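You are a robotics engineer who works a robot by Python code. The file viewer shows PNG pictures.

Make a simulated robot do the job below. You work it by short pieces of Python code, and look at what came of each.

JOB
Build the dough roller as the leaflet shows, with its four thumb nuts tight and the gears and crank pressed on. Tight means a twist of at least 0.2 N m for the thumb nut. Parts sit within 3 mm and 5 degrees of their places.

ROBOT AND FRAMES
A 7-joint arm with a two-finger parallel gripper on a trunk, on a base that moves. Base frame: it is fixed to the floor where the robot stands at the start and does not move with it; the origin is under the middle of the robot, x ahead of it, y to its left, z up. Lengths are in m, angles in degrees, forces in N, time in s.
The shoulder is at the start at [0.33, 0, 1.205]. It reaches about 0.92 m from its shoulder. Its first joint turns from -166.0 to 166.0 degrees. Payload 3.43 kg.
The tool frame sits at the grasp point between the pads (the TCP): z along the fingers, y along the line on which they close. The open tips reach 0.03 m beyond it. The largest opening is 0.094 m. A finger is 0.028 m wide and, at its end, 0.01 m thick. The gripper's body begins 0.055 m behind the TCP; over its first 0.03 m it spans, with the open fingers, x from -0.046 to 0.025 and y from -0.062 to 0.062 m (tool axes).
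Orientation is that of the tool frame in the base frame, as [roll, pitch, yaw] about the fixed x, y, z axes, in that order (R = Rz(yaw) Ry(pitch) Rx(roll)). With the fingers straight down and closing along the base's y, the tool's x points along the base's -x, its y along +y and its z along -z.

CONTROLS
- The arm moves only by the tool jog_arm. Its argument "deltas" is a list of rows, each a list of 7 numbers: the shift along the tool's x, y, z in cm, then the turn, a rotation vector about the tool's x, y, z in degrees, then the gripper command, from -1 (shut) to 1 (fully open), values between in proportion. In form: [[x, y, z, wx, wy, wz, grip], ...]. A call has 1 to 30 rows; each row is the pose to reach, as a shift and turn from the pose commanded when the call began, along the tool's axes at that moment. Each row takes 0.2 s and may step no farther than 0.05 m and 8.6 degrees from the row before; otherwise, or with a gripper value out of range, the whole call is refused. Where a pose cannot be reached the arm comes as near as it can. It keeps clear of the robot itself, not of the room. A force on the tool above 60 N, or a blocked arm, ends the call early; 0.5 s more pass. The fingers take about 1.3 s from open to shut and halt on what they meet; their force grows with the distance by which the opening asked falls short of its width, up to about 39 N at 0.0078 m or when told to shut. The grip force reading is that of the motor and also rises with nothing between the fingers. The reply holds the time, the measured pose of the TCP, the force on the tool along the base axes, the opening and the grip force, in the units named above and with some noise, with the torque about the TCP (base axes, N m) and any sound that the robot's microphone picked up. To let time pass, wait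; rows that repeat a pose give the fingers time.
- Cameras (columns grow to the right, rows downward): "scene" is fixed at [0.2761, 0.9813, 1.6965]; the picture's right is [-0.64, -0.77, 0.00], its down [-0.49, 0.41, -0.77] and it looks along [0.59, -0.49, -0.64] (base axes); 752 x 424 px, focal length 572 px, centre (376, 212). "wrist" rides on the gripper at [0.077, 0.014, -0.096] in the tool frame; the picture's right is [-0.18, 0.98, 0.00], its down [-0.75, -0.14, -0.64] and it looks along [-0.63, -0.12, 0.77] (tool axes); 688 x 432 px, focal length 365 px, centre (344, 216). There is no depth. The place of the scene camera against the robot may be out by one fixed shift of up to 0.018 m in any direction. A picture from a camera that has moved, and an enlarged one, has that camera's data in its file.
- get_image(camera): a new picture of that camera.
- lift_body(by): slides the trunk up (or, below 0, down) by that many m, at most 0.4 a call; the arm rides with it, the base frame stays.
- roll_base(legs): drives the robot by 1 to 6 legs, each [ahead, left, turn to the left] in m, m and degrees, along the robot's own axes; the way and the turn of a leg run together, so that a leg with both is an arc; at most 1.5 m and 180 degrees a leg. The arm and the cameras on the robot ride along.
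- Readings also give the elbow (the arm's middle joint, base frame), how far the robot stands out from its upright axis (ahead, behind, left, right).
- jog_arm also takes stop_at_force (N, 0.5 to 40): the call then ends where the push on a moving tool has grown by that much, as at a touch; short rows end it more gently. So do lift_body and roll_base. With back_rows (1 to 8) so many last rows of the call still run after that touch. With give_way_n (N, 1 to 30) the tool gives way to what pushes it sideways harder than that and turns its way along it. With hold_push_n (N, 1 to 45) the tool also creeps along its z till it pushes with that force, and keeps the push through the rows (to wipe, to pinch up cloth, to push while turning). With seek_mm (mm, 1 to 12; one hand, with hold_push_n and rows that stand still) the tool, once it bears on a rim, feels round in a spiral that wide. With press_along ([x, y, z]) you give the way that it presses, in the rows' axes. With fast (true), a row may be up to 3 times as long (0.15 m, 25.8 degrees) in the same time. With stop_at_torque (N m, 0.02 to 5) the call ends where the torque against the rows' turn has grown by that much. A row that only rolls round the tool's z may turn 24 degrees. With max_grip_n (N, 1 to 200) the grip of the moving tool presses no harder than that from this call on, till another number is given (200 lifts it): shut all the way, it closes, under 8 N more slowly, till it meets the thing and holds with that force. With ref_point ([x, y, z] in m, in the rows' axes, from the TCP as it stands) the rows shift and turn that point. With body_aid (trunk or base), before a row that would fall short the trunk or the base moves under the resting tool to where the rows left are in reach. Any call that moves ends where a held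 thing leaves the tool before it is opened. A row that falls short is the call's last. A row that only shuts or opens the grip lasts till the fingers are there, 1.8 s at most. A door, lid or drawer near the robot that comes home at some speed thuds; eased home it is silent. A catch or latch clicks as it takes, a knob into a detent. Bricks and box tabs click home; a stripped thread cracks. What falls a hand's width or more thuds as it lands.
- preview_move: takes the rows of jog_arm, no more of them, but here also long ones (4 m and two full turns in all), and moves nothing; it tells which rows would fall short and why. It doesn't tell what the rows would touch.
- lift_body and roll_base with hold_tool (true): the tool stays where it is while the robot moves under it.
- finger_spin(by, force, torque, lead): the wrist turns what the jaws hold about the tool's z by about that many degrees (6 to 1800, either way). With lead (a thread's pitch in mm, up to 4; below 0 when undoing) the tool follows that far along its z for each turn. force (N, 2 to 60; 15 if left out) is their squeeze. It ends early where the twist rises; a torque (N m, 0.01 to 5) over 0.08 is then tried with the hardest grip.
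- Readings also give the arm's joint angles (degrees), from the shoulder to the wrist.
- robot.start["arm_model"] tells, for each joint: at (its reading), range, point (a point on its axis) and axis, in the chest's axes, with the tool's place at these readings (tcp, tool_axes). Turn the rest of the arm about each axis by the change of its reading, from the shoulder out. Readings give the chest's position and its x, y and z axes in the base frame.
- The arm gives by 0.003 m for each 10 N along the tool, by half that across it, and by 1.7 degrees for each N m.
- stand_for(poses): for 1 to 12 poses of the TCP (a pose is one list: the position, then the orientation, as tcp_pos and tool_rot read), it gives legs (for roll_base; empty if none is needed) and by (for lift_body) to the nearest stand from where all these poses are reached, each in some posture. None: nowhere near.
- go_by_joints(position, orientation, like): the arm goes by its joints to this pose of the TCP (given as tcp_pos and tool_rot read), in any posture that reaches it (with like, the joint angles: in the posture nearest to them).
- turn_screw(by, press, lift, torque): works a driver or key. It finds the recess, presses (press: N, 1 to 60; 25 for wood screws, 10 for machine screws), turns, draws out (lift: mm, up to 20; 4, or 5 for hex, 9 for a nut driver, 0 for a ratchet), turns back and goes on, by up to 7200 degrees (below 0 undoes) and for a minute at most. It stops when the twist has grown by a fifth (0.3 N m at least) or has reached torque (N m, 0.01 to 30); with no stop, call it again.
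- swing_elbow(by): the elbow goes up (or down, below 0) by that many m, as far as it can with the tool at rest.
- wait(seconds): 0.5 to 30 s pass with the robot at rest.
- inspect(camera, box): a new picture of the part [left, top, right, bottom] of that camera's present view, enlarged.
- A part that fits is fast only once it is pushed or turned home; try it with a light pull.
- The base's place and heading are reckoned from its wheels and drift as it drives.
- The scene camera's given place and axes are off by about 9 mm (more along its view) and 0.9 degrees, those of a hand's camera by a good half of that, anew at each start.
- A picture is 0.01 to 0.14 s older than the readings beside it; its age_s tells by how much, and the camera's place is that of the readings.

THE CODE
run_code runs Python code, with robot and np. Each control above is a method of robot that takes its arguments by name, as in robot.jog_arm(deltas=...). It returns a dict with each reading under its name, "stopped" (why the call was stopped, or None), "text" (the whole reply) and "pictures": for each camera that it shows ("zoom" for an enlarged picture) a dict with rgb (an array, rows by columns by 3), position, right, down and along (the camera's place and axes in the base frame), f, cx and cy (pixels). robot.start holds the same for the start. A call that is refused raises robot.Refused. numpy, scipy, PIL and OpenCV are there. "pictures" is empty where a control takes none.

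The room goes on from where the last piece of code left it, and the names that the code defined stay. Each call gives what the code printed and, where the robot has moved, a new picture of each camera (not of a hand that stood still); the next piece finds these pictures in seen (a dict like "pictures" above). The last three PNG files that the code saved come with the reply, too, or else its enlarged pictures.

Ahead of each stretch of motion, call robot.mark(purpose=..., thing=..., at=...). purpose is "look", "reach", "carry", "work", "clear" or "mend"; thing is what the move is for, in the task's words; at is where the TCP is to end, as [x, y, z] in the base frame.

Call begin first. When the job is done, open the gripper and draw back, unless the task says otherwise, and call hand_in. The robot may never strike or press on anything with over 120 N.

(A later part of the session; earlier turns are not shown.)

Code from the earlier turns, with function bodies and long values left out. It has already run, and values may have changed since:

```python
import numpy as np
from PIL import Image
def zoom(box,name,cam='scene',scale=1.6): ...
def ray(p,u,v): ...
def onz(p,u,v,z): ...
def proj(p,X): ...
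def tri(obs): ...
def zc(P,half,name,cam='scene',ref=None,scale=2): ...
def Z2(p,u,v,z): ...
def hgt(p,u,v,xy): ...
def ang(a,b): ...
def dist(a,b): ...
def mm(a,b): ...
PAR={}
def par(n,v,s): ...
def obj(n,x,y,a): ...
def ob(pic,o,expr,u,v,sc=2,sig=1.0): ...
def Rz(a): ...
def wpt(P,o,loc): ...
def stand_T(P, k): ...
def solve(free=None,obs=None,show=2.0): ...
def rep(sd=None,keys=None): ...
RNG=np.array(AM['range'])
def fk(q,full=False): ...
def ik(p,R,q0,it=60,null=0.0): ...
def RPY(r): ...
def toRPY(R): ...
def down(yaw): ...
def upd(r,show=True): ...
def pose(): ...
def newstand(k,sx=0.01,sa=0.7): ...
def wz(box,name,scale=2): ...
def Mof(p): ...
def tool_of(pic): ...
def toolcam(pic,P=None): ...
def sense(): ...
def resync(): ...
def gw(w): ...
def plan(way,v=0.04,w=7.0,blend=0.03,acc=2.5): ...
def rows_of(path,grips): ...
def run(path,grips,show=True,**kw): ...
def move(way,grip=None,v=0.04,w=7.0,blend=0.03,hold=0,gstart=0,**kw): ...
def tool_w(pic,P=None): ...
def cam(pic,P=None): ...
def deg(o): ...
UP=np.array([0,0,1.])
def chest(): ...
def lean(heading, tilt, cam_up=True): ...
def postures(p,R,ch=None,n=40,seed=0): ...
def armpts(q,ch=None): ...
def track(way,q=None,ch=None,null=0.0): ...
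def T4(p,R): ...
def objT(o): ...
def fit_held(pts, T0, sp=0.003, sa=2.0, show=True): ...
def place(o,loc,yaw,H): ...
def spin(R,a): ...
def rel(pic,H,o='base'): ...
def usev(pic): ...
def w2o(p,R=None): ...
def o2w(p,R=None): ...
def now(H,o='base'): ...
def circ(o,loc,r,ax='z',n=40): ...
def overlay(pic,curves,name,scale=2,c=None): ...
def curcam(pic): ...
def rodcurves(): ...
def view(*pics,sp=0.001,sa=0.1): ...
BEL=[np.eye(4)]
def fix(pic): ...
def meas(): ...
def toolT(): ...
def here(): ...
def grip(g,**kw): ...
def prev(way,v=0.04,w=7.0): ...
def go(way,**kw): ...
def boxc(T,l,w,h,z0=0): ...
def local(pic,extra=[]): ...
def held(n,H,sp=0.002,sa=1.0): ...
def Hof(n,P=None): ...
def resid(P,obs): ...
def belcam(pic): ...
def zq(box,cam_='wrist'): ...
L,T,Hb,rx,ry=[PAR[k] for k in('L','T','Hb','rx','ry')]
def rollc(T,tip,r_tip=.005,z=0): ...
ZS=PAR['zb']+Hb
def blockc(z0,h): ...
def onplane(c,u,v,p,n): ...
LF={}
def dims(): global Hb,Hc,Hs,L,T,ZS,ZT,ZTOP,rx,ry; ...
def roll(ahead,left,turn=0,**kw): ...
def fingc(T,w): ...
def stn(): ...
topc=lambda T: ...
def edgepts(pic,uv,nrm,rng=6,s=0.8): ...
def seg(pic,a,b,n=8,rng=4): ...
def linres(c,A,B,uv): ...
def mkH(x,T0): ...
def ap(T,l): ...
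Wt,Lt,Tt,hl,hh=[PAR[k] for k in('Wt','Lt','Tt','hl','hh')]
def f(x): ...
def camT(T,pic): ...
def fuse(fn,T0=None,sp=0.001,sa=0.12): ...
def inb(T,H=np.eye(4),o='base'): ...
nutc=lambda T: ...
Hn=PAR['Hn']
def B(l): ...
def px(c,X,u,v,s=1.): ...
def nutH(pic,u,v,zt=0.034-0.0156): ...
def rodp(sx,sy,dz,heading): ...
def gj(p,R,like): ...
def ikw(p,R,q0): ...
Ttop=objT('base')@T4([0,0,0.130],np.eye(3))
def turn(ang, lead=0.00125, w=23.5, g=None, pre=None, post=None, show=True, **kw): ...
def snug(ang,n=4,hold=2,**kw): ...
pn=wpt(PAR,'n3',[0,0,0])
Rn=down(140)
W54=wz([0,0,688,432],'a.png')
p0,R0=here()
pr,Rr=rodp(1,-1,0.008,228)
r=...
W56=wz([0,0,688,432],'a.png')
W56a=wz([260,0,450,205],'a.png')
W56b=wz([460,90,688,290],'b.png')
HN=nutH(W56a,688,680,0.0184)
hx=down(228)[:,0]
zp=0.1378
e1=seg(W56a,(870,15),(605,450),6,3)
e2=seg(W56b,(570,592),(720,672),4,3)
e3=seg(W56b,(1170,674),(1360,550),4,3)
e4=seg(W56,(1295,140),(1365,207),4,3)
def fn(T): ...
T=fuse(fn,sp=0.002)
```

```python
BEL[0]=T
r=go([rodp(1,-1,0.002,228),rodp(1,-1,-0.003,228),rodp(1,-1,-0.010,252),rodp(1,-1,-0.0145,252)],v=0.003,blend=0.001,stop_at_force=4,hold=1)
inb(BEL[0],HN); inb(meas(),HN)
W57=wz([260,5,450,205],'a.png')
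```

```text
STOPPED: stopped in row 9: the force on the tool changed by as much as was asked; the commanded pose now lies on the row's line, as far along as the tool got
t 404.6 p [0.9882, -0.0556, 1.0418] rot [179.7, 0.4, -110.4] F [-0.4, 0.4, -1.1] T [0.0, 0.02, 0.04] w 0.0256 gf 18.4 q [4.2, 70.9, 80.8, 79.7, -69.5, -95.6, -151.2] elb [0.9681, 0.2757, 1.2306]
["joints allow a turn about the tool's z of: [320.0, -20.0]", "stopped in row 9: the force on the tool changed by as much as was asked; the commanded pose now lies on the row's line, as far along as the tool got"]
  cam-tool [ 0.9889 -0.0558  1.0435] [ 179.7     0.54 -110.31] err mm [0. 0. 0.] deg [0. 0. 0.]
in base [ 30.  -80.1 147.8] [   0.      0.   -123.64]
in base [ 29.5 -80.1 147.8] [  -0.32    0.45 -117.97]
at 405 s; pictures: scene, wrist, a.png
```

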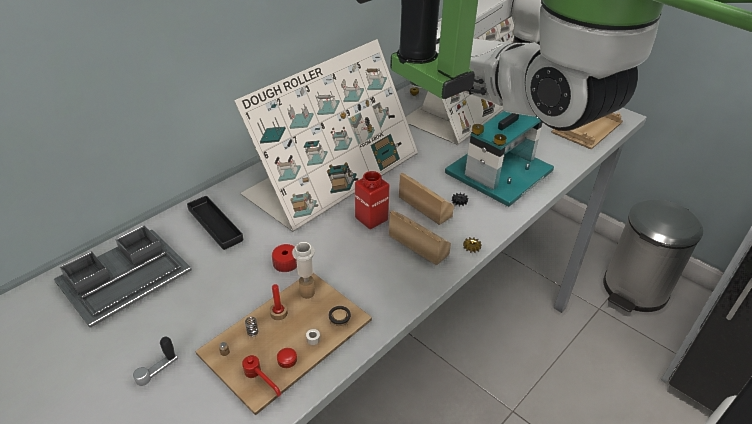

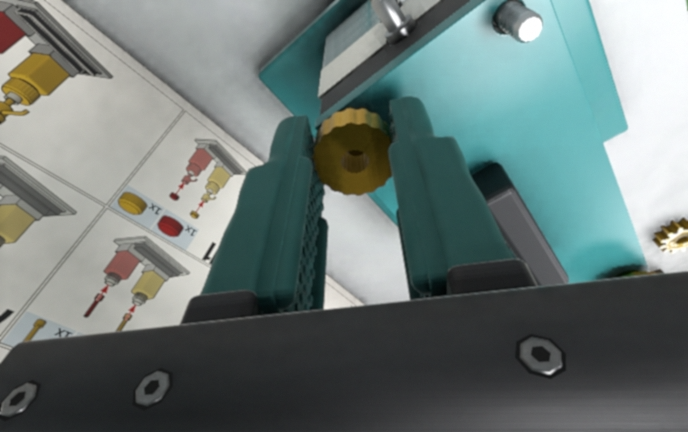

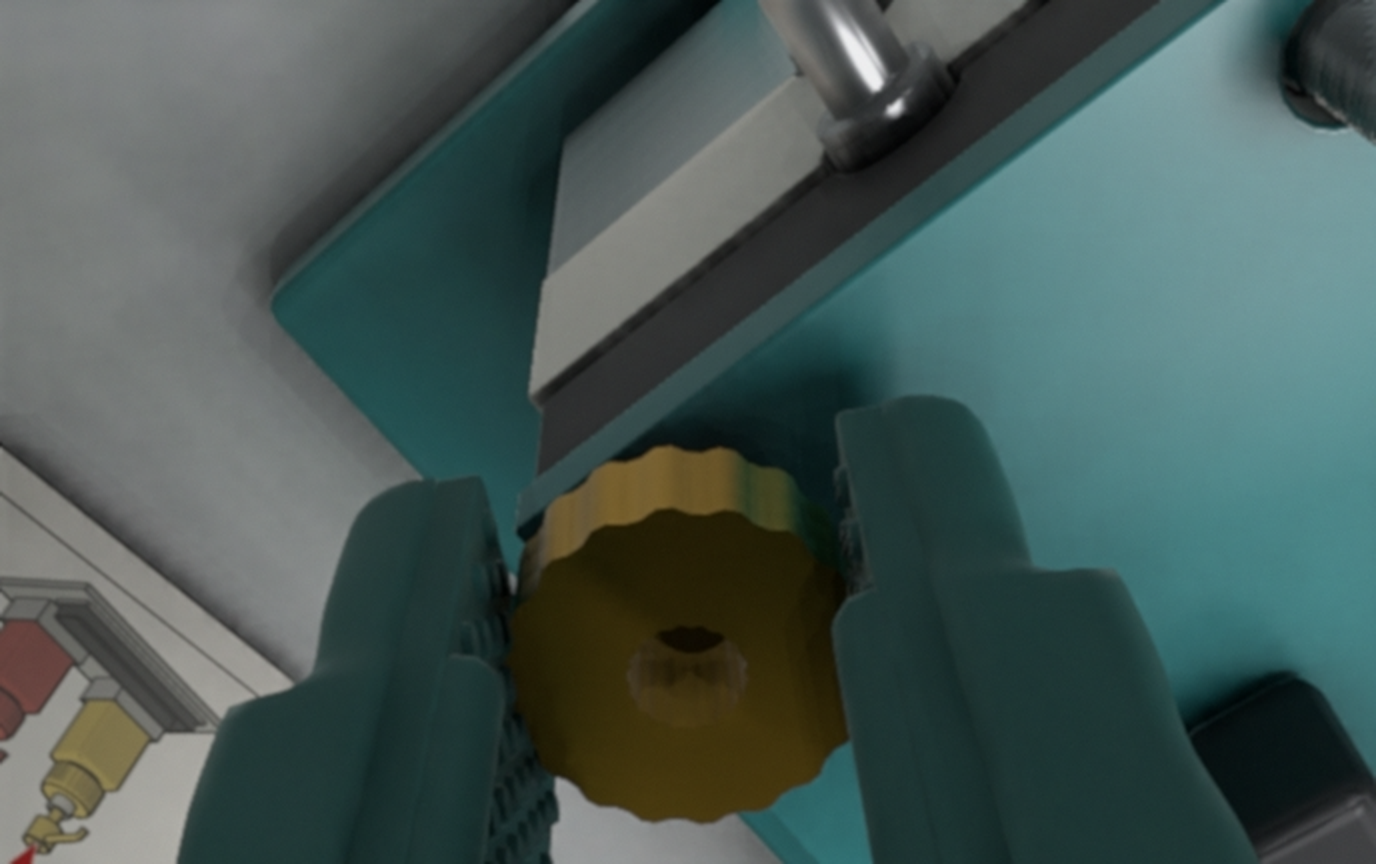

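```python
m=meas(); m[:3,3]=(m[:3,3]+BEL[0][:3,3])/2; BEL[0]=m
r=go([rodp(1,-1,-0.0145,249)],v=0.003,stop_at_force=4,hold=1)
inb(BEL[0],HN); inb(meas(),HN)
W57=wz([260,5,450,205],'a.png')
```

```text
STOPPED: stopped in row 6: the force on the tool changed by as much as was asked; the commanded pose now lies on the row's line, as far along as the tool got
t 406.4 p [0.9888, -0.0544, 1.0365] rot [180.0, 0.2, -110.4] F [-1.2, 0.4, 1.0] T [0.0, 0.08, -0.05] w 0.0256 gf 17.5 q [3.9, 70.3, 81.1, 80.0, -68.9, -95.1, -151.2] elb [0.9672, 0.2724, 1.2273]
["joints allow a turn about the tool's z of: [320.0, -20.0]", "stopped in row 6: the force on the tool changed by as much as was asked; the commanded pose now lies on the row's line, as far along as the tool got"]
  cam-tool [ 0.9885 -0.0533  1.0376] [ 179.99    0.35 -110.26] err mm [0. 0. 0.] deg [0. 0. 0.]
in base [ 30.  -80.  142.2] [  -0.06    0.09 -118.03]
in base [ 30.  -78.5 142.2] [  -0.03    0.26 -117.95]
at 406 s; pictures: scene, wrist, a.png
```

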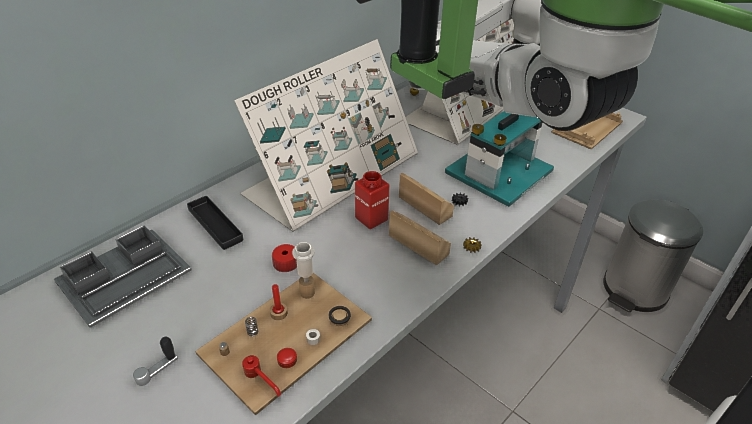

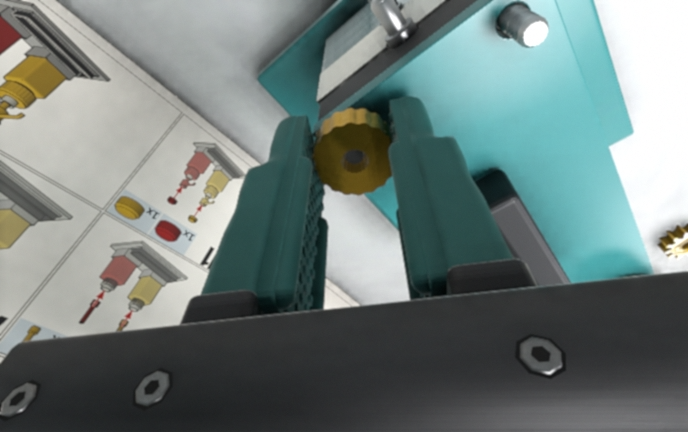

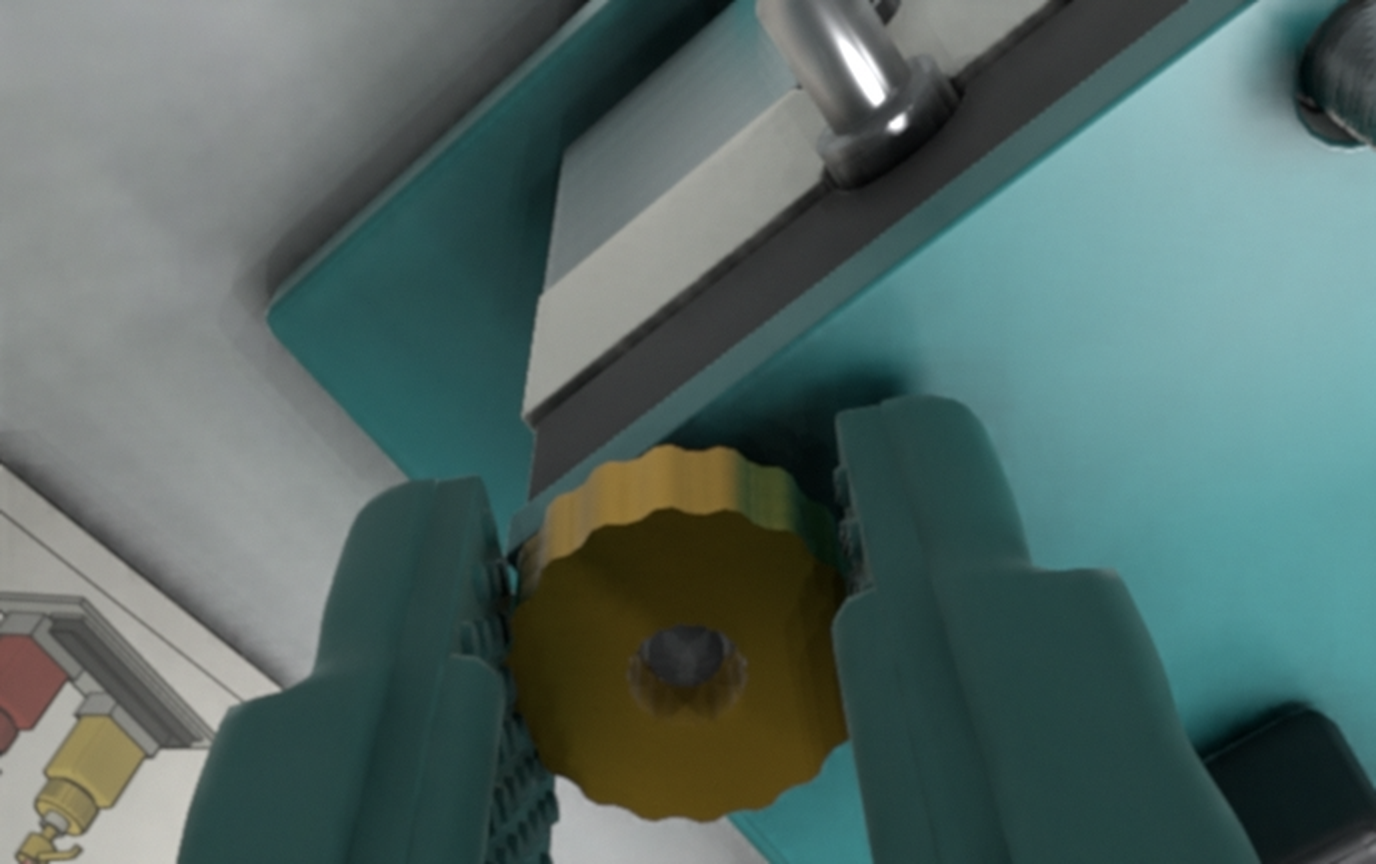

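```python
robot.mark(purpose='work',thing='thumb nut',at=[float(x) for x in here()[0]-[0,0,0.0045]])
def rundown(S=312):
    for k in range(3):
        r=turn(S,stop_at_torque=0.17); inb(meas(),HN)
        if r.get('stopped'): return r
        r=turn(-S,lead=0,pre=gw(0.036),post=-1,**(dict(max_grip_n=32) if k==2 else {}))
        if r.get('stopped') or r['elbow'][2]<1.12: return r
    r=turn(S,w=14,stop_at_torque=0.35); inb(meas(),HN); return r
r=rundown()
W58=wz([260,5,450,205],'a.png')
```

```text
t 409.7 p [0.9871, -0.0548, 1.0366] rot [-180.0, 0.0, -62.5] F [-0.6, -0.3, 1.3] T [-0.03, -0.01, 0.06] w 0.0256 gf 18.1 q [4.2, 81.7, 96.6, 79.2, -83.0, -82.0, 158.0] elb [0.9814, 0.2673, 1.2888]
["joints allow a turn about the tool's z of: [10.0, -340.0]"]
in base [ 29.1 -78.5 141.3] [ -0.01   0.09 -70.12]
t 414.9 p [0.9888, -0.0539, 1.0351] rot [179.7, 0.1, -110.2] F [2.9, 1.3, 1.0] T [0.0, -0.02, -0.01] w 0.0262 gf 17.0 q [3.9, 70.0, 81.1, 79.8, -68.8, -94.9, -151.2] elb [0.9667, 0.275, 1.2282]
["joints allow a turn about the tool's z of: [320.0, -20.0]"]
t 418.3 p [0.9873, -0.0536, 1.0339] rot [179.9, 0.4, -62.8] F [-3.2, 2.2, 2.3] T [0.0, 0.04, 0.05] w 0.0261 gf 17.0 q [4.5, 82.1, 97.1, 78.8, -83.7, -82.0, 158.4] elb [0.9816, 0.2695, 1.2896]
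["joints allow a turn about the tool's z of: [10.0, -340.0]"]
in base [ 28.7 -77.9 139.6] [ -0.04   0.49 -70.38]
t 423.9 p [0.988, -0.0546, 1.033] rot [179.8, 0.1, -110.5] F [0.1, 0.3, 0.7] T [0.03, 0.02, 0.0] w 0.0259 gf 17.4 q [4.2, 67.6, 78.2, 79.8, -65.8, -97.0, -149.7] elb [0.9641, 0.2741, 1.2157]
["joints allow a turn about the tool's z of: [320.0, -30.0]"]
t 427.3 p [0.9883, -0.0545, 1.0323] rot [-179.9, 0.1, -62.6] F [-2.0, 0.0, 0.0] T [-0.02, -0.03, 0.03] w 0.0258 gf 19.3 q [4.3, 82.3, 97.1, 79.2, -83.7, -81.8, 158.0] elb [0.9844, 0.2713, 1.2902]
["joints allow a turn about the tool's z of: [10.0, -340.0]"]
in base [ 29.4 -79.4 138.8] [  0.05   0.18 -70.16]
t 432.5 p [0.9887, -0.0547, 1.0325] rot [179.6, 0.1, -110.2] F [-1.3, -0.3, 0.0] T [-0.05, -0.06, 0.0] w 0.0255 gf 30.6 q [4.2, 68.3, 79.1, 79.6, -66.9, -96.3, -150.4] elb [0.9642, 0.2745, 1.219]
["joints allow a turn about the tool's z of: [320.0, -30.0]"]
STOPPED: stopped in row 18: the torque grew by the amount asked; the commanded pose is now the measured one
t 439.1 p [0.9872, -0.0558, 1.0323] rot [-179.6, 0.1, 24.9] F [0.0, -0.4, 0.3] T [-0.02, -0.02, -0.15] w 0.0256 gf 29.9 q [4.3, 79.7, 94.4, 78.8, -80.8, -84.1, 71.2] elb [0.9837, 0.2708, 1.2794]
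["joints allow a turn about the tool's z of: [100.0, -260.0]", 'stopped in row 18: the torque grew by the amount asked; the commanded pose is now the measured one']
in base [ 28.1 -79.9 138.1] [ 0.38  0.19 17.22]
at 439 s; pictures: scene, wrist, a.png
```

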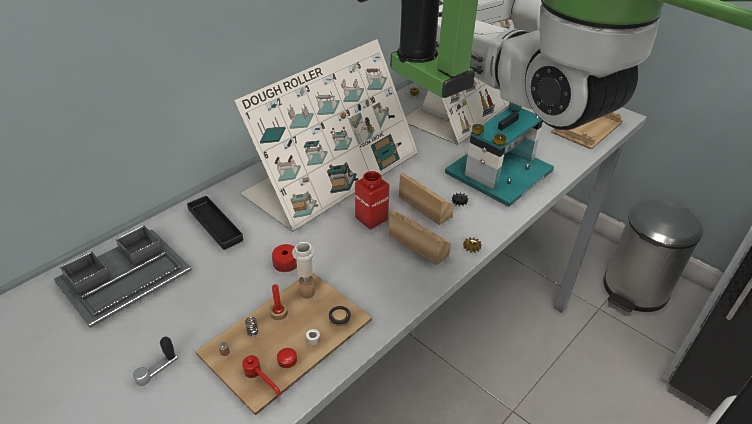

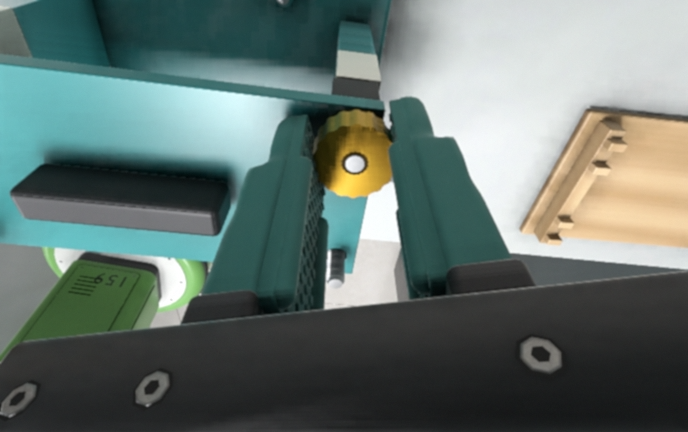

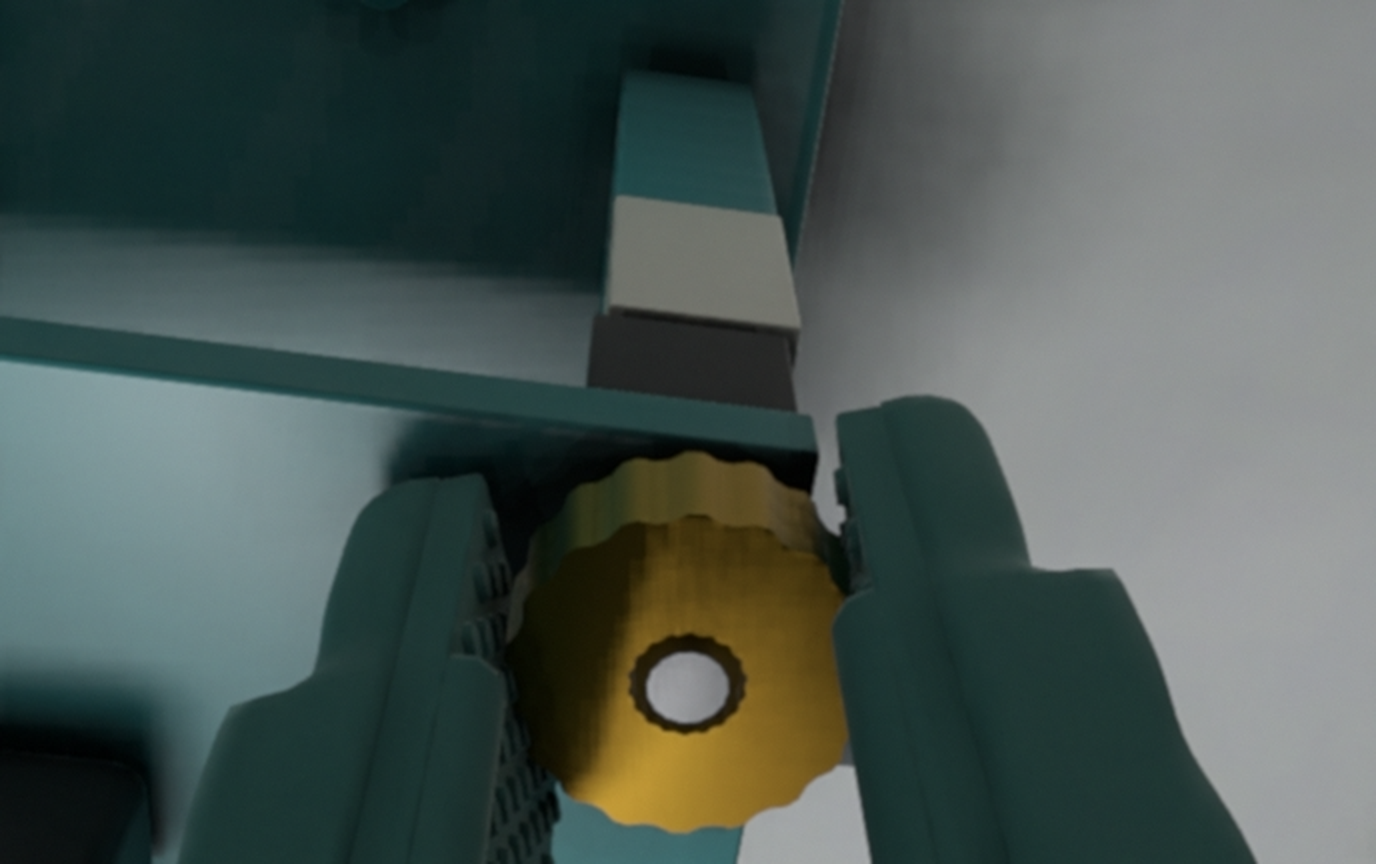

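```python
r=snug(12,n=4,hold=1)
W58=wz([260,5,450,205],'a.png'); W58f=wz([0,0,688,432],'b.png')
Z58=zoom([385,70,475,130],'c.png','scene',2)
```

```text
t 440.1 p [0.9875, -0.0556, 1.0323] rot [-179.8, 0.0, 13.9] F [1.1, -0.9, 0.3] T [-0.05, -0.05, 0.27] w 0.0256 gf 29.5 q [4.2, 79.7, 94.4, 78.9, -80.7, -84.0, 81.9] elb [0.9817, 0.2707, 1.2811]
["joints allow a turn about the tool's z of: [90.0, -260.0]"]
at 440 s; pictures: scene, wrist, a.png, b.png, c.png
```

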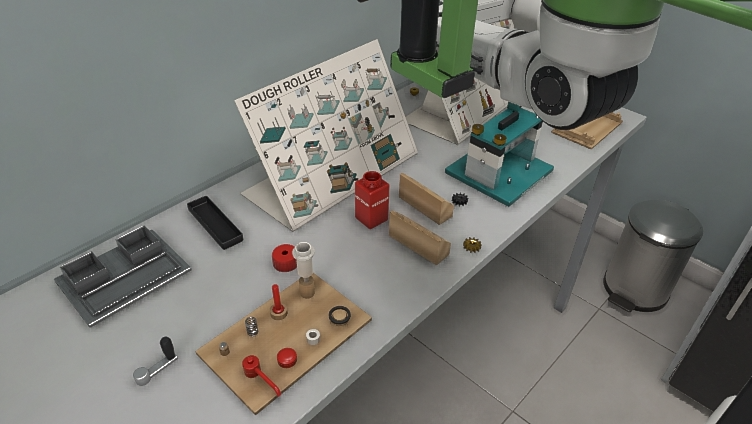

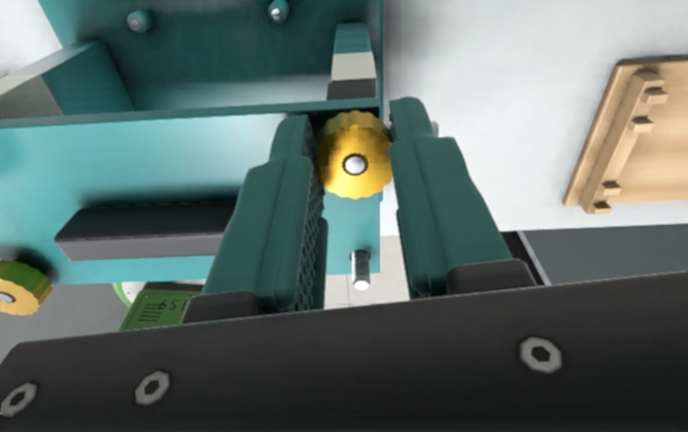

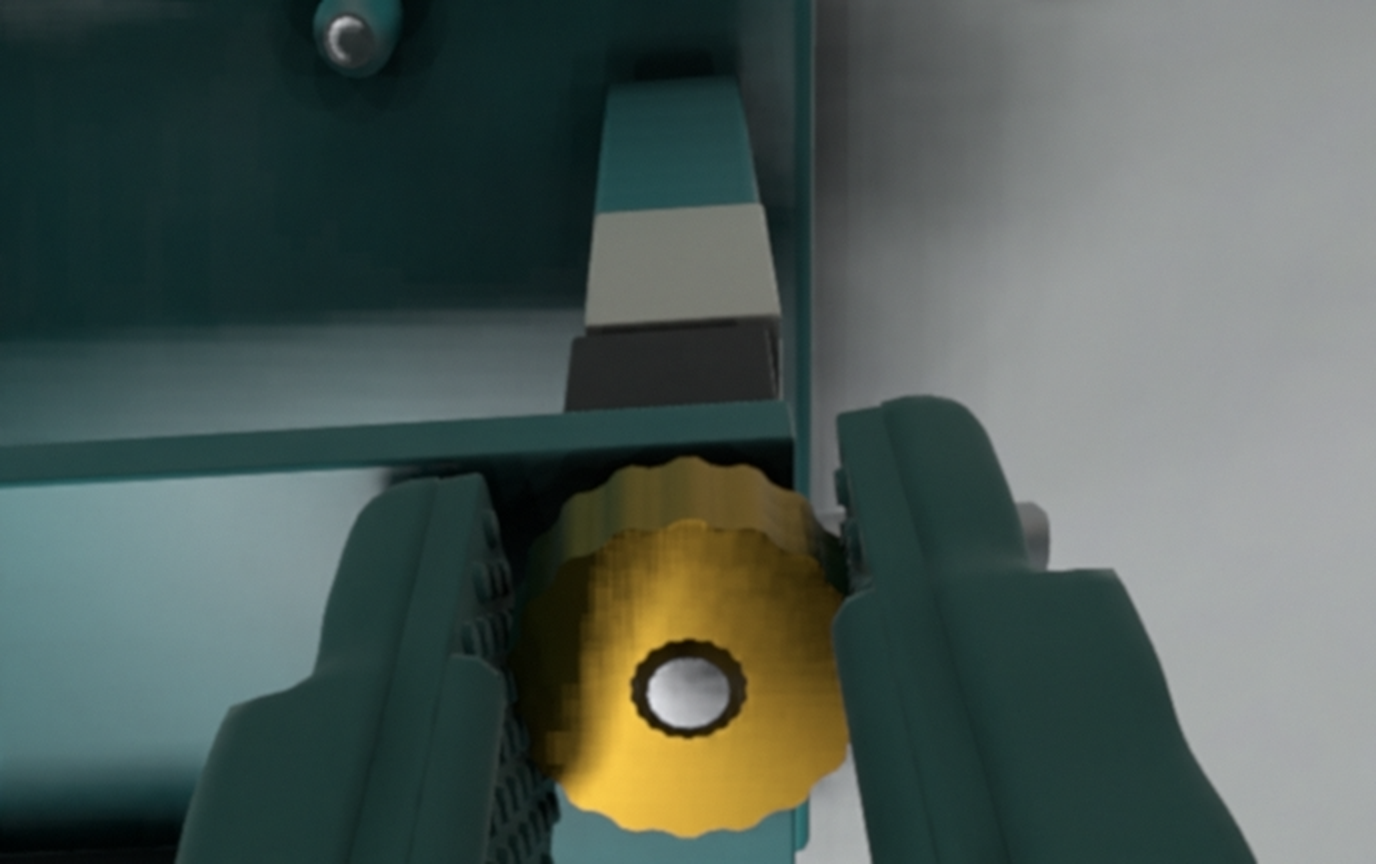

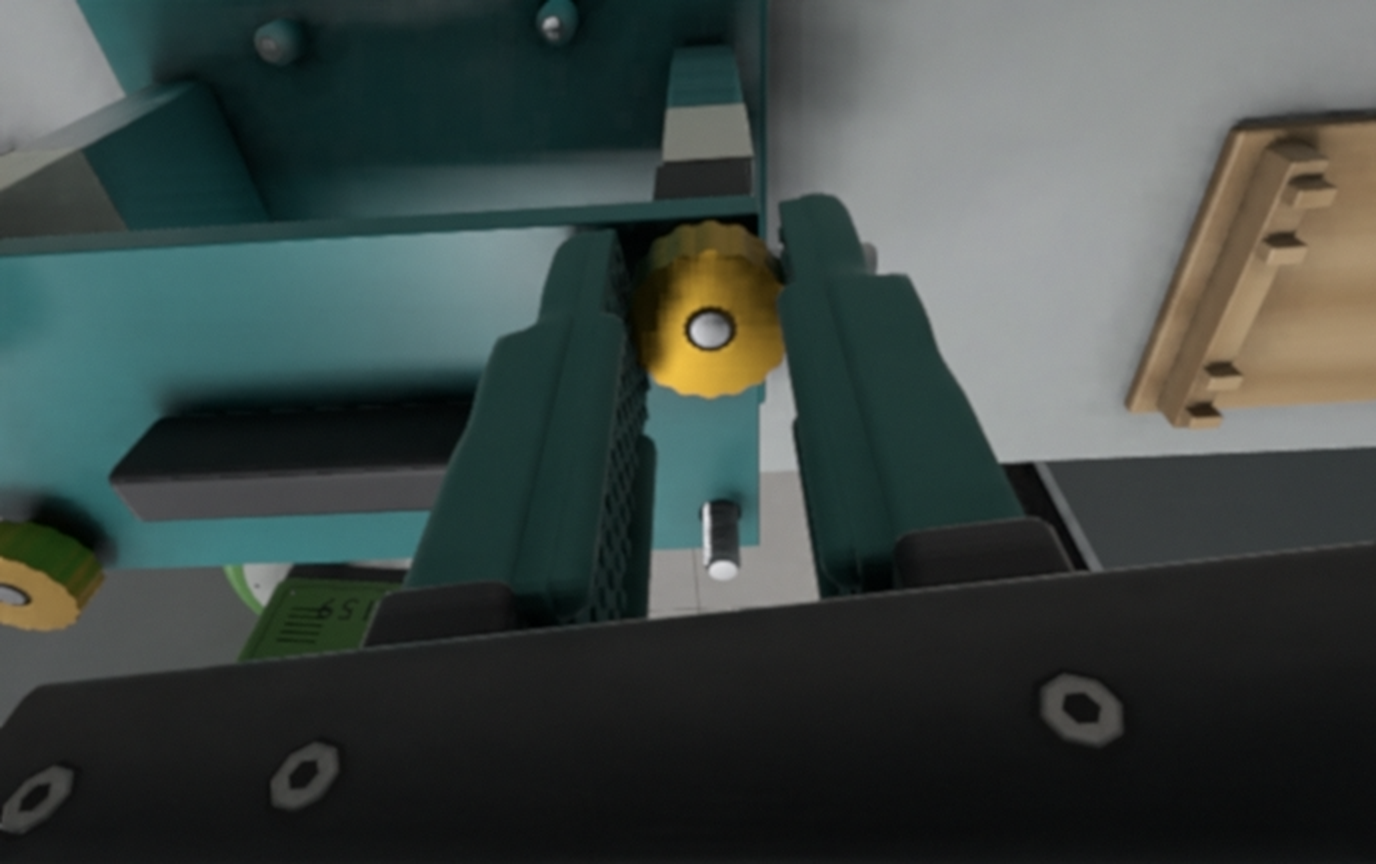

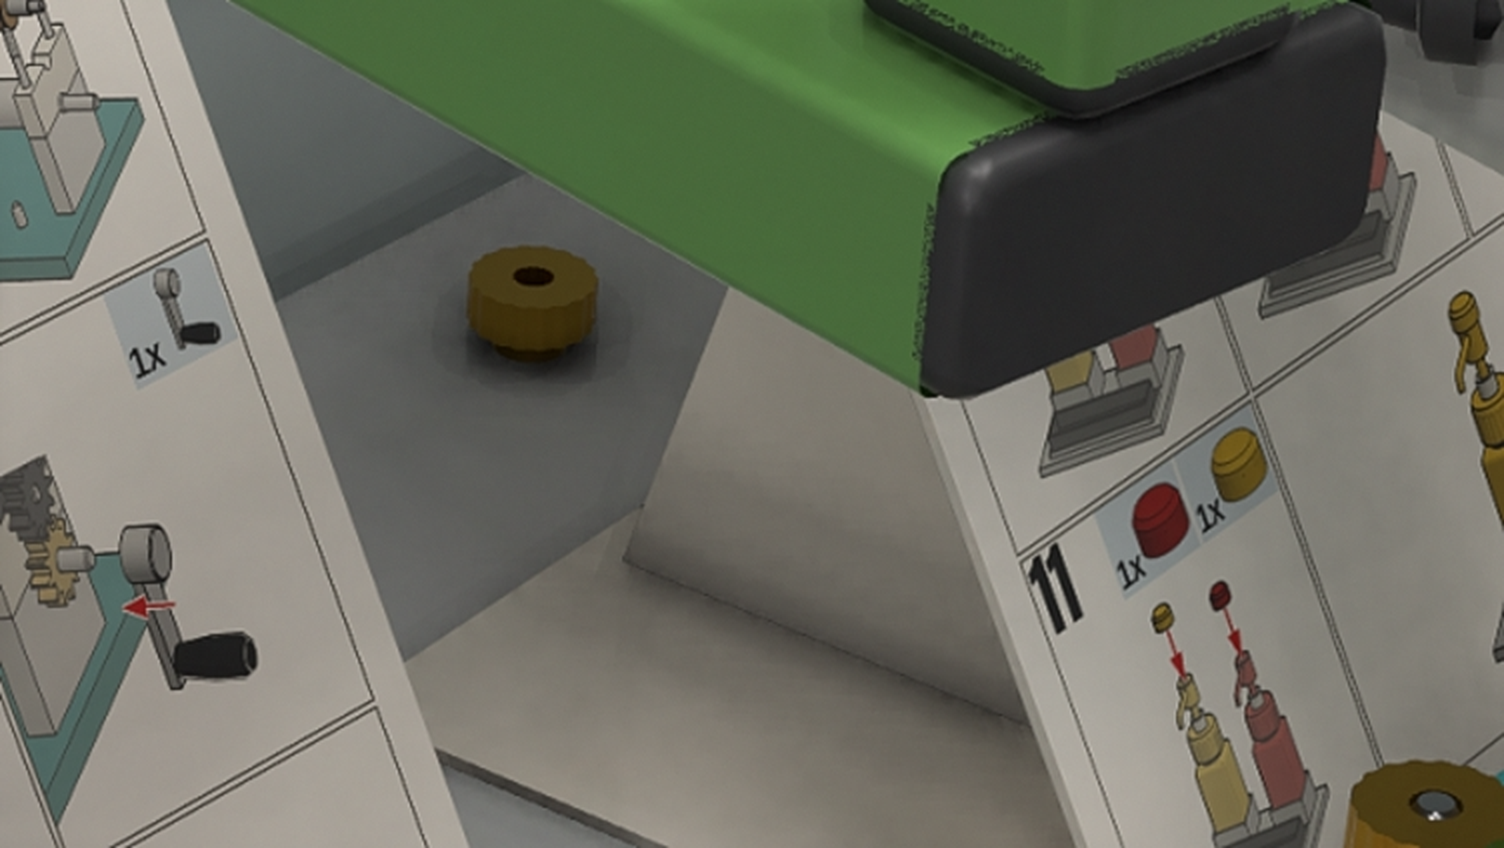

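```python
ZA=zoom([0,130,260,310],'a.png','scene',2); ZB=zoom([470,0,752,300],'b.png','scene',2)
c=cam(Z58); ZT=PAR['ZT']
print('n4',onz(c,533/2,276/2,ZT+Hn))
for uv in((277,299),(525,175),(437,750),(405,660),(643,505),(623,558)): print(uv,onz(c,uv[0]/2,uv[1]/2,ZT))
print(LF)
print(robot.start['arm_model'])
```

```text
n4 [ 1.3731 -0.0849  0.8771]
(277, 299) [ 1.4203 -0.0548  0.8616]
(525, 175) [ 1.4291 -0.1349  0.8616]
(437, 750) [1.2623 0.0405 0.8616]
(405, 660) [1.2918 0.0227 0.8616]
(643, 505) [ 1.3075 -0.0571  0.8616]
(623, 558) [ 1.2943 -0.0392  0.8616]
{'dough': (array([1.091 , 0.5341, 0.8614]), array([1.1341, 0.1229, 0.8614]), array([1.2394, 0.5497, 1.1238]), array([1.2826, 0.1385, 1.1238])), 'sauce': (array([1.1028, 0.    , 0.8614]), array([ 1.176 , -0.4004,  0.8614]), array([1.2568, 0.0282, 1.1204]), array([ 1.3301, -0.3722,  1.1204]))}
{'at': [-124.32, 91.97, 63.53, 67.48, -81.21, -115.17, 58.28], 'range': [[-164.0, 164.0], [-66.0, 124.0], [-147.0, 147.0], [2.0, 147.0], [-164.0, 164.0], [-115.0, 115.0], [-172.0, 172.0]], 'point': [[-0.0001, -0.0002, 0.1002], [-0.0001, -0.0002, 0.0002], [-0.0628, 0.0916, 0.0041], [-0.1811, 0.3245, 0.0297], [-0.1614, 0.4271, 0.0693], [-0.0001, 0.5656, 0.1643], [-0.0001, 0.5656, 0.0943]], 'axis': [[0.0, 0.0002, -1.0], [0.8259, 0.5639, 0.0001], [-0.5635, 0.8254, 0.0345], [0.3508, 0.2769, -0.8946], [0.475, 0.7707, 0.4248], [0.8512, -0.5248, 0.0004], [0.0001, -0.0007, -1.0]], 'slides': [False, False, False, False, False, False, False], 'tcp': [-0.0001, 0.5655, -0.0407], 'tool_axes': [[-1.0, -0.0011, -0.0001], [-0.0011, 1.0, -0.0007], [0.0001, -0.0007, -1.0]]}
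at 440 s; pictures: a.png, b.png
```

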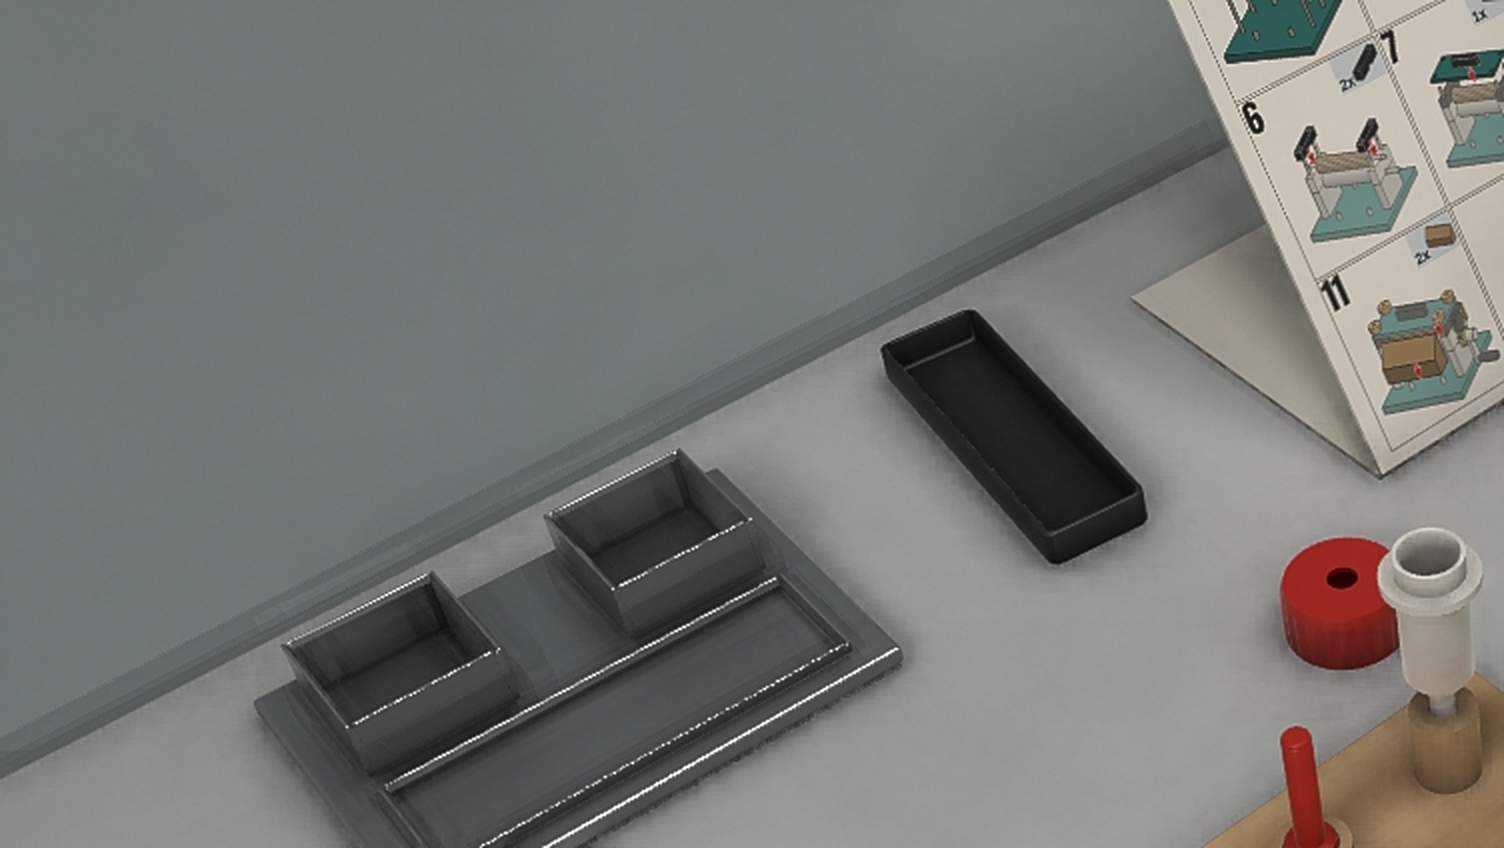

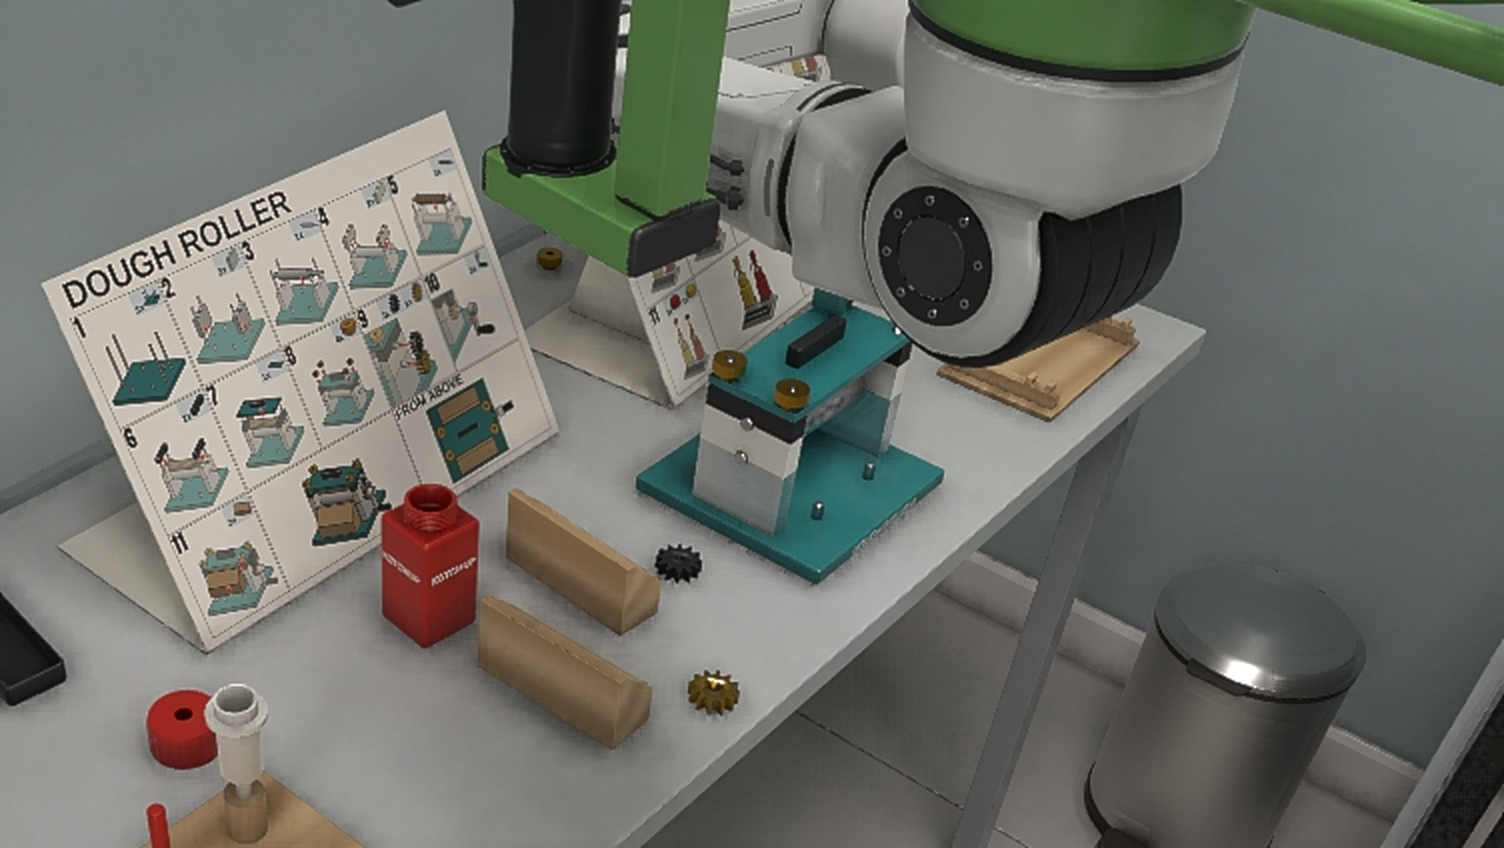

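```python
def rectd(X,r):
    a,b,c_,d=r; u=b-a; v=c_-a; s=np.clip((X-a)@u/(u@u),0,1); t=np.clip((X-a)@v/(v@v),0,1)
    return np.linalg.norm(X-(a+s[:,None]*u+t[:,None]*v),axis=1)
WN=np.array([np.cos(np.radians(6.8)),np.sin(np.radians(6.8)),0]); W0=np.array([1.4235,-0.085,0])@WN
def balls(q,ch):
    p,R,P,A=fk(q,True); P=P+ch; p=p+ch; f6=P[4]+A[4]*((P[5]-P[4])@A[4]); out=[]
    def cap(n,a,b,r,k=6): out.extend((n,a+(b-a)*t,r) for t in np.linspace(0,1,k))
    cap('upper',P[1],P[3],0.06); cap('elbow',P[3],P[4],0.06,3); cap('fore',P[4],f6,0.048,10); cap('wrist',f6,P[5],0.048,4); cap('j7',P[5],p-R[:,2]*0.10,0.044)
    L=lambda *l:p+R@np.array(l)
    cap('rail',L(0,-.045,-.072),L(0,.045,-.072),0.025,4); cap('box',L(-.03,-.01,-.072),L(-.03,.01,-.072),0.022,2)
    cap('cam',L(0.04,.007,-.11),L(0.072,.014,-.092),0.032,3)
    for s in(1,-1): cap('fing',L(0,s*.027,-.05),L(0,s*.027,.014),0.016,4)
    return out
def clear(q,ch,detail=False):
    b=balls(q,ch); X=np.array([x[1] for x in b]); r=np.array([x[2] for x in b])
    D={'sauce':rectd(X,LF['sauce'])-r,'dough':rectd(X,LF['dough'])-r,'wall':W0-X@WN-r}
    if detail: return {k:(b[v.argmin()][0],round(v.min(),3)) for k,v in D.items()}
    return min(v.min() for v in D.values())
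def armcurves(q,ch,c):
    out=[]
    for n,x,r in balls(q,ch):
        t=np.linspace(0,2*np.pi,24); d=x-c['position']; d/=np.linalg.norm(d); u=np.cross(d,UP); u/=np.linalg.norm(u); v=np.cross(d,u)
        out.append((x+r*(np.cos(t)[:,None]*u+np.sin(t)[:,None]*v),'yellow'))
    return out
n4=onz(cam(Z58),533/2,276/2,ZT+Hn); n4[2]=ZT
from scipy.optimize import minimize
rs=np.random.RandomState(1); res=[]
import time; t0=time.time()
def cost(x):
    q=x[:7]*100; p,R=fk(q)[:2]; tip=n4+[0,0,0.0105]; ch=tip-(p+R[:,2]*0.0235)
    tilt=np.degrees(np.arccos(-R[2,2])); ytilt=abs(R[2,1])
    pen=max(0,ch[2]-1.40)*3+max(0,ch[0]-0.86)*3+max(0,tilt-TM)*0.01+ytilt**2*5+np.maximum(0,15-np.minimum(q-RNG[:,0],RNG[:,1]-q)).sum()*0.005
    return -clear(q,ch)+pen
for TM in(5,20,35):
  for k in range(5):
    ch=np.array([rs.uniform(0.78,0.86),rs.uniform(-0.2,0.25),1.38]); h=rs.choice([187,97,277,142])
    q,e=ik(n4+[0,0,0.034]-ch,down(h),rs.uniform(RNG[:,0],RNG[:,1])*0.7,it=80)
    if e>0.02: continue
    s=minimize(cost,q/100,method='Nelder-Mead',options=dict(maxfev=900,adaptive=True)); q=s.x*100; p,R=fk(q)[:2]; ch=n4+[0,0,0.0105]-(p+R[:,2]*0.0235)
    print(TM,round(-s.fun,3),q.round(),'ch',ch.round(2),'z',R[:,2].round(2),'x',R[:,0].round(2),clear(q,ch,True)); res.append((q,ch))
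print(time.time()-t0)
```

```text
code136:31: RuntimeWarning: invalid value encountered in arccos
  tilt=np.degrees(np.arccos(-R[2,2])); ytilt=abs(R[2,1])
5 -0.0 [  30.   79. -132.   55.  -76.   46. -150.] ch [ 0.8  -0.05  1.4 ] z [ 0.08 -0.01 -1.  ] x [-0.99  0.1  -0.08] {'sauce': ('fore', np.float64(-0.0)), 'dough': ('cam', np.float64(0.179)), 'wall': ('fore', np.float64(-0.0))}
5 -0.04 [ 16.  61.  36.  33. 148.  89. -91.] ch [0.74 0.15 1.3 ] z [-0.01 -0.01 -1.  ] x [ 0.55  0.84 -0.02] {'sauce': ('fore', np.float64(-0.04)), 'dough': ('elbow', np.float64(0.115)), 'wall': ('cam', np.float64(-0.04))}
5 -0.003 [  43.   81. -132.   60.  105.  -50.   45.] ch [0.82 0.17 1.39] z [-0.01  0.01 -1.  ] x [-0.87  0.5   0.01] {'sauce': ('fore', np.float64(-0.003)), 'dough': ('fore', np.float64(0.13)), 'wall': ('box', np.float64(-0.003))}
20 -0.037 [ -9.  66.   4.  17.  -2. -86.  34.] ch [ 0.71 -0.12  1.3 ] z [-0.05  0.03 -1.  ] x [-0.89  0.45  0.06] {'sauce': ('fore', np.float64(-0.037)), 'dough': ('fore', np.float64(0.129)), 'wall': ('wrist', np.float64(-0.009))}
20 0.006 [ -11.   57.   48.   49.  -48.  -76. -154.] ch [0.71 0.11 1.26] z [ 0.22 -0.26 -0.94] x [ 0.62 -0.71  0.34] {'sauce': ('fore', np.float64(0.006)), 'dough': ('fore', np.float64(0.006)), 'wall': ('rail', np.float64(0.006))}
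20 -0.009 [ -21.   39.   49.   74.  -32.  -91. -157.] ch [0.83 0.07 1.34] z [ 0.12 -0.13 -0.98] x [ 0.64 -0.74  0.18] {'sauce': ('fore', np.float64(-0.004)), 'dough': ('elbow', np.float64(0.008)), 'wall': ('fore', np.float64(-0.009))}
20 -0.031 [ 55.  60. -97.  67.  64. -79.   5.] ch [0.86 0.16 1.4 ] z [-0.1  -0.02 -0.99] x [-0.97 -0.21  0.1 ] {'sauce': ('fore', np.float64(-0.031)), 'dough': ('fore', np.float64(0.13)), 'wall': ('wrist', np.float64(-0.022))}
35 0.008 [ -14.   96.  128.   63. -117.  -40.    3.] ch [0.74 0.12 1.22] z [ 0.26 -0.23 -0.94] x [-0.7   0.62 -0.35] {'sauce': ('wrist', np.float64(0.008)), 'dough': ('fore', np.float64(0.009)), 'wall': ('fore', np.float64(0.008))}
35 -0.037 [-144.  -48.  126.   48.   38.  -84.   45.] ch [0.8  0.14 1.4 ] z [-0.01  0.01 -1.  ] x [-0.73  0.68  0.02] {'sauce': ('fore', np.float64(-0.037)), 'dough': ('fore', np.float64(0.115)), 'wall': ('rail', np.float64(-0.011))}
35 -0.014 [ 13.  53.  20.  17. -42. -57.  68.] ch [0.77 0.24 1.4 ] z [ 0.11 -0.41 -0.9 ] x [-0.22  0.88 -0.43] {'sauce': ('fore', np.float64(0.03)), 'dough': ('fore', np.float64(-0.014)), 'wall': ('rail', np.float64(-0.014))}
3.745621681213379
at 440 s; pictures: none, as the robot has not moved
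```

```python
for x in (1.4,1.5,1.6,1.65,1.7,1.75,1.8,1.9):
    try:
        r=robot.stand_for(poses=[[x,-0.05,1.15,180,0,180]]); print(x,r['text'])
    except robot.Refused as e: print(x,e)
Wb=wz([60,250,300,400],'a.png')
Image.fromarray(robot.start['pictures']['scene']['rgb']).resize((1504,848),Image.LANCZOS).save('b.png')
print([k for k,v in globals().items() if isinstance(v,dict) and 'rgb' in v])
```

```text
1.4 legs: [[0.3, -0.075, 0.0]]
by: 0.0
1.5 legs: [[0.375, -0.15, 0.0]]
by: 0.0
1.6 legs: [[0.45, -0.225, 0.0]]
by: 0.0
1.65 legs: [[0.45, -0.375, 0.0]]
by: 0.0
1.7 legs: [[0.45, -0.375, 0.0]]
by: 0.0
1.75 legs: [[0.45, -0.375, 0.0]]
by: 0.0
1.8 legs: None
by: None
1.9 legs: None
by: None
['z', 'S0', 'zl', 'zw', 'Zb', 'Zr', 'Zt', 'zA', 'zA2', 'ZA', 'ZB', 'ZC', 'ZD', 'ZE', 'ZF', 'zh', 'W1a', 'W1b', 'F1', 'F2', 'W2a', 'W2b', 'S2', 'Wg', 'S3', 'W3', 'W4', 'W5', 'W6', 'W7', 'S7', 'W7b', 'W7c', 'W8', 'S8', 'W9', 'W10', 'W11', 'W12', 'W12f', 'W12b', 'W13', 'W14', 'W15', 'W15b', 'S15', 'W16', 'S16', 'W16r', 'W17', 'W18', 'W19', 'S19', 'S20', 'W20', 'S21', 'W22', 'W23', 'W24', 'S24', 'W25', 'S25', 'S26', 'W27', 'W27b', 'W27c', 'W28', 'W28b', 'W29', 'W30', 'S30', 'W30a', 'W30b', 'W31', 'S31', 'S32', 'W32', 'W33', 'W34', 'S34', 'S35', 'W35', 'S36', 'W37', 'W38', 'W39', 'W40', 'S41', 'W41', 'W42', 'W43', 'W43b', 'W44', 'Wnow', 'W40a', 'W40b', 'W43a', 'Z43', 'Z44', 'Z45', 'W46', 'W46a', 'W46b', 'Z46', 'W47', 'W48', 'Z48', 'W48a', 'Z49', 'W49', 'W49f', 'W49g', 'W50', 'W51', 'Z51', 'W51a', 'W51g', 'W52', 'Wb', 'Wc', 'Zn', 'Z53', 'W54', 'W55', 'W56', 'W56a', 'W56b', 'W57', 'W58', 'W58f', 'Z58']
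at 440 s; pictures: scene, wrist, a.png, b.png
```

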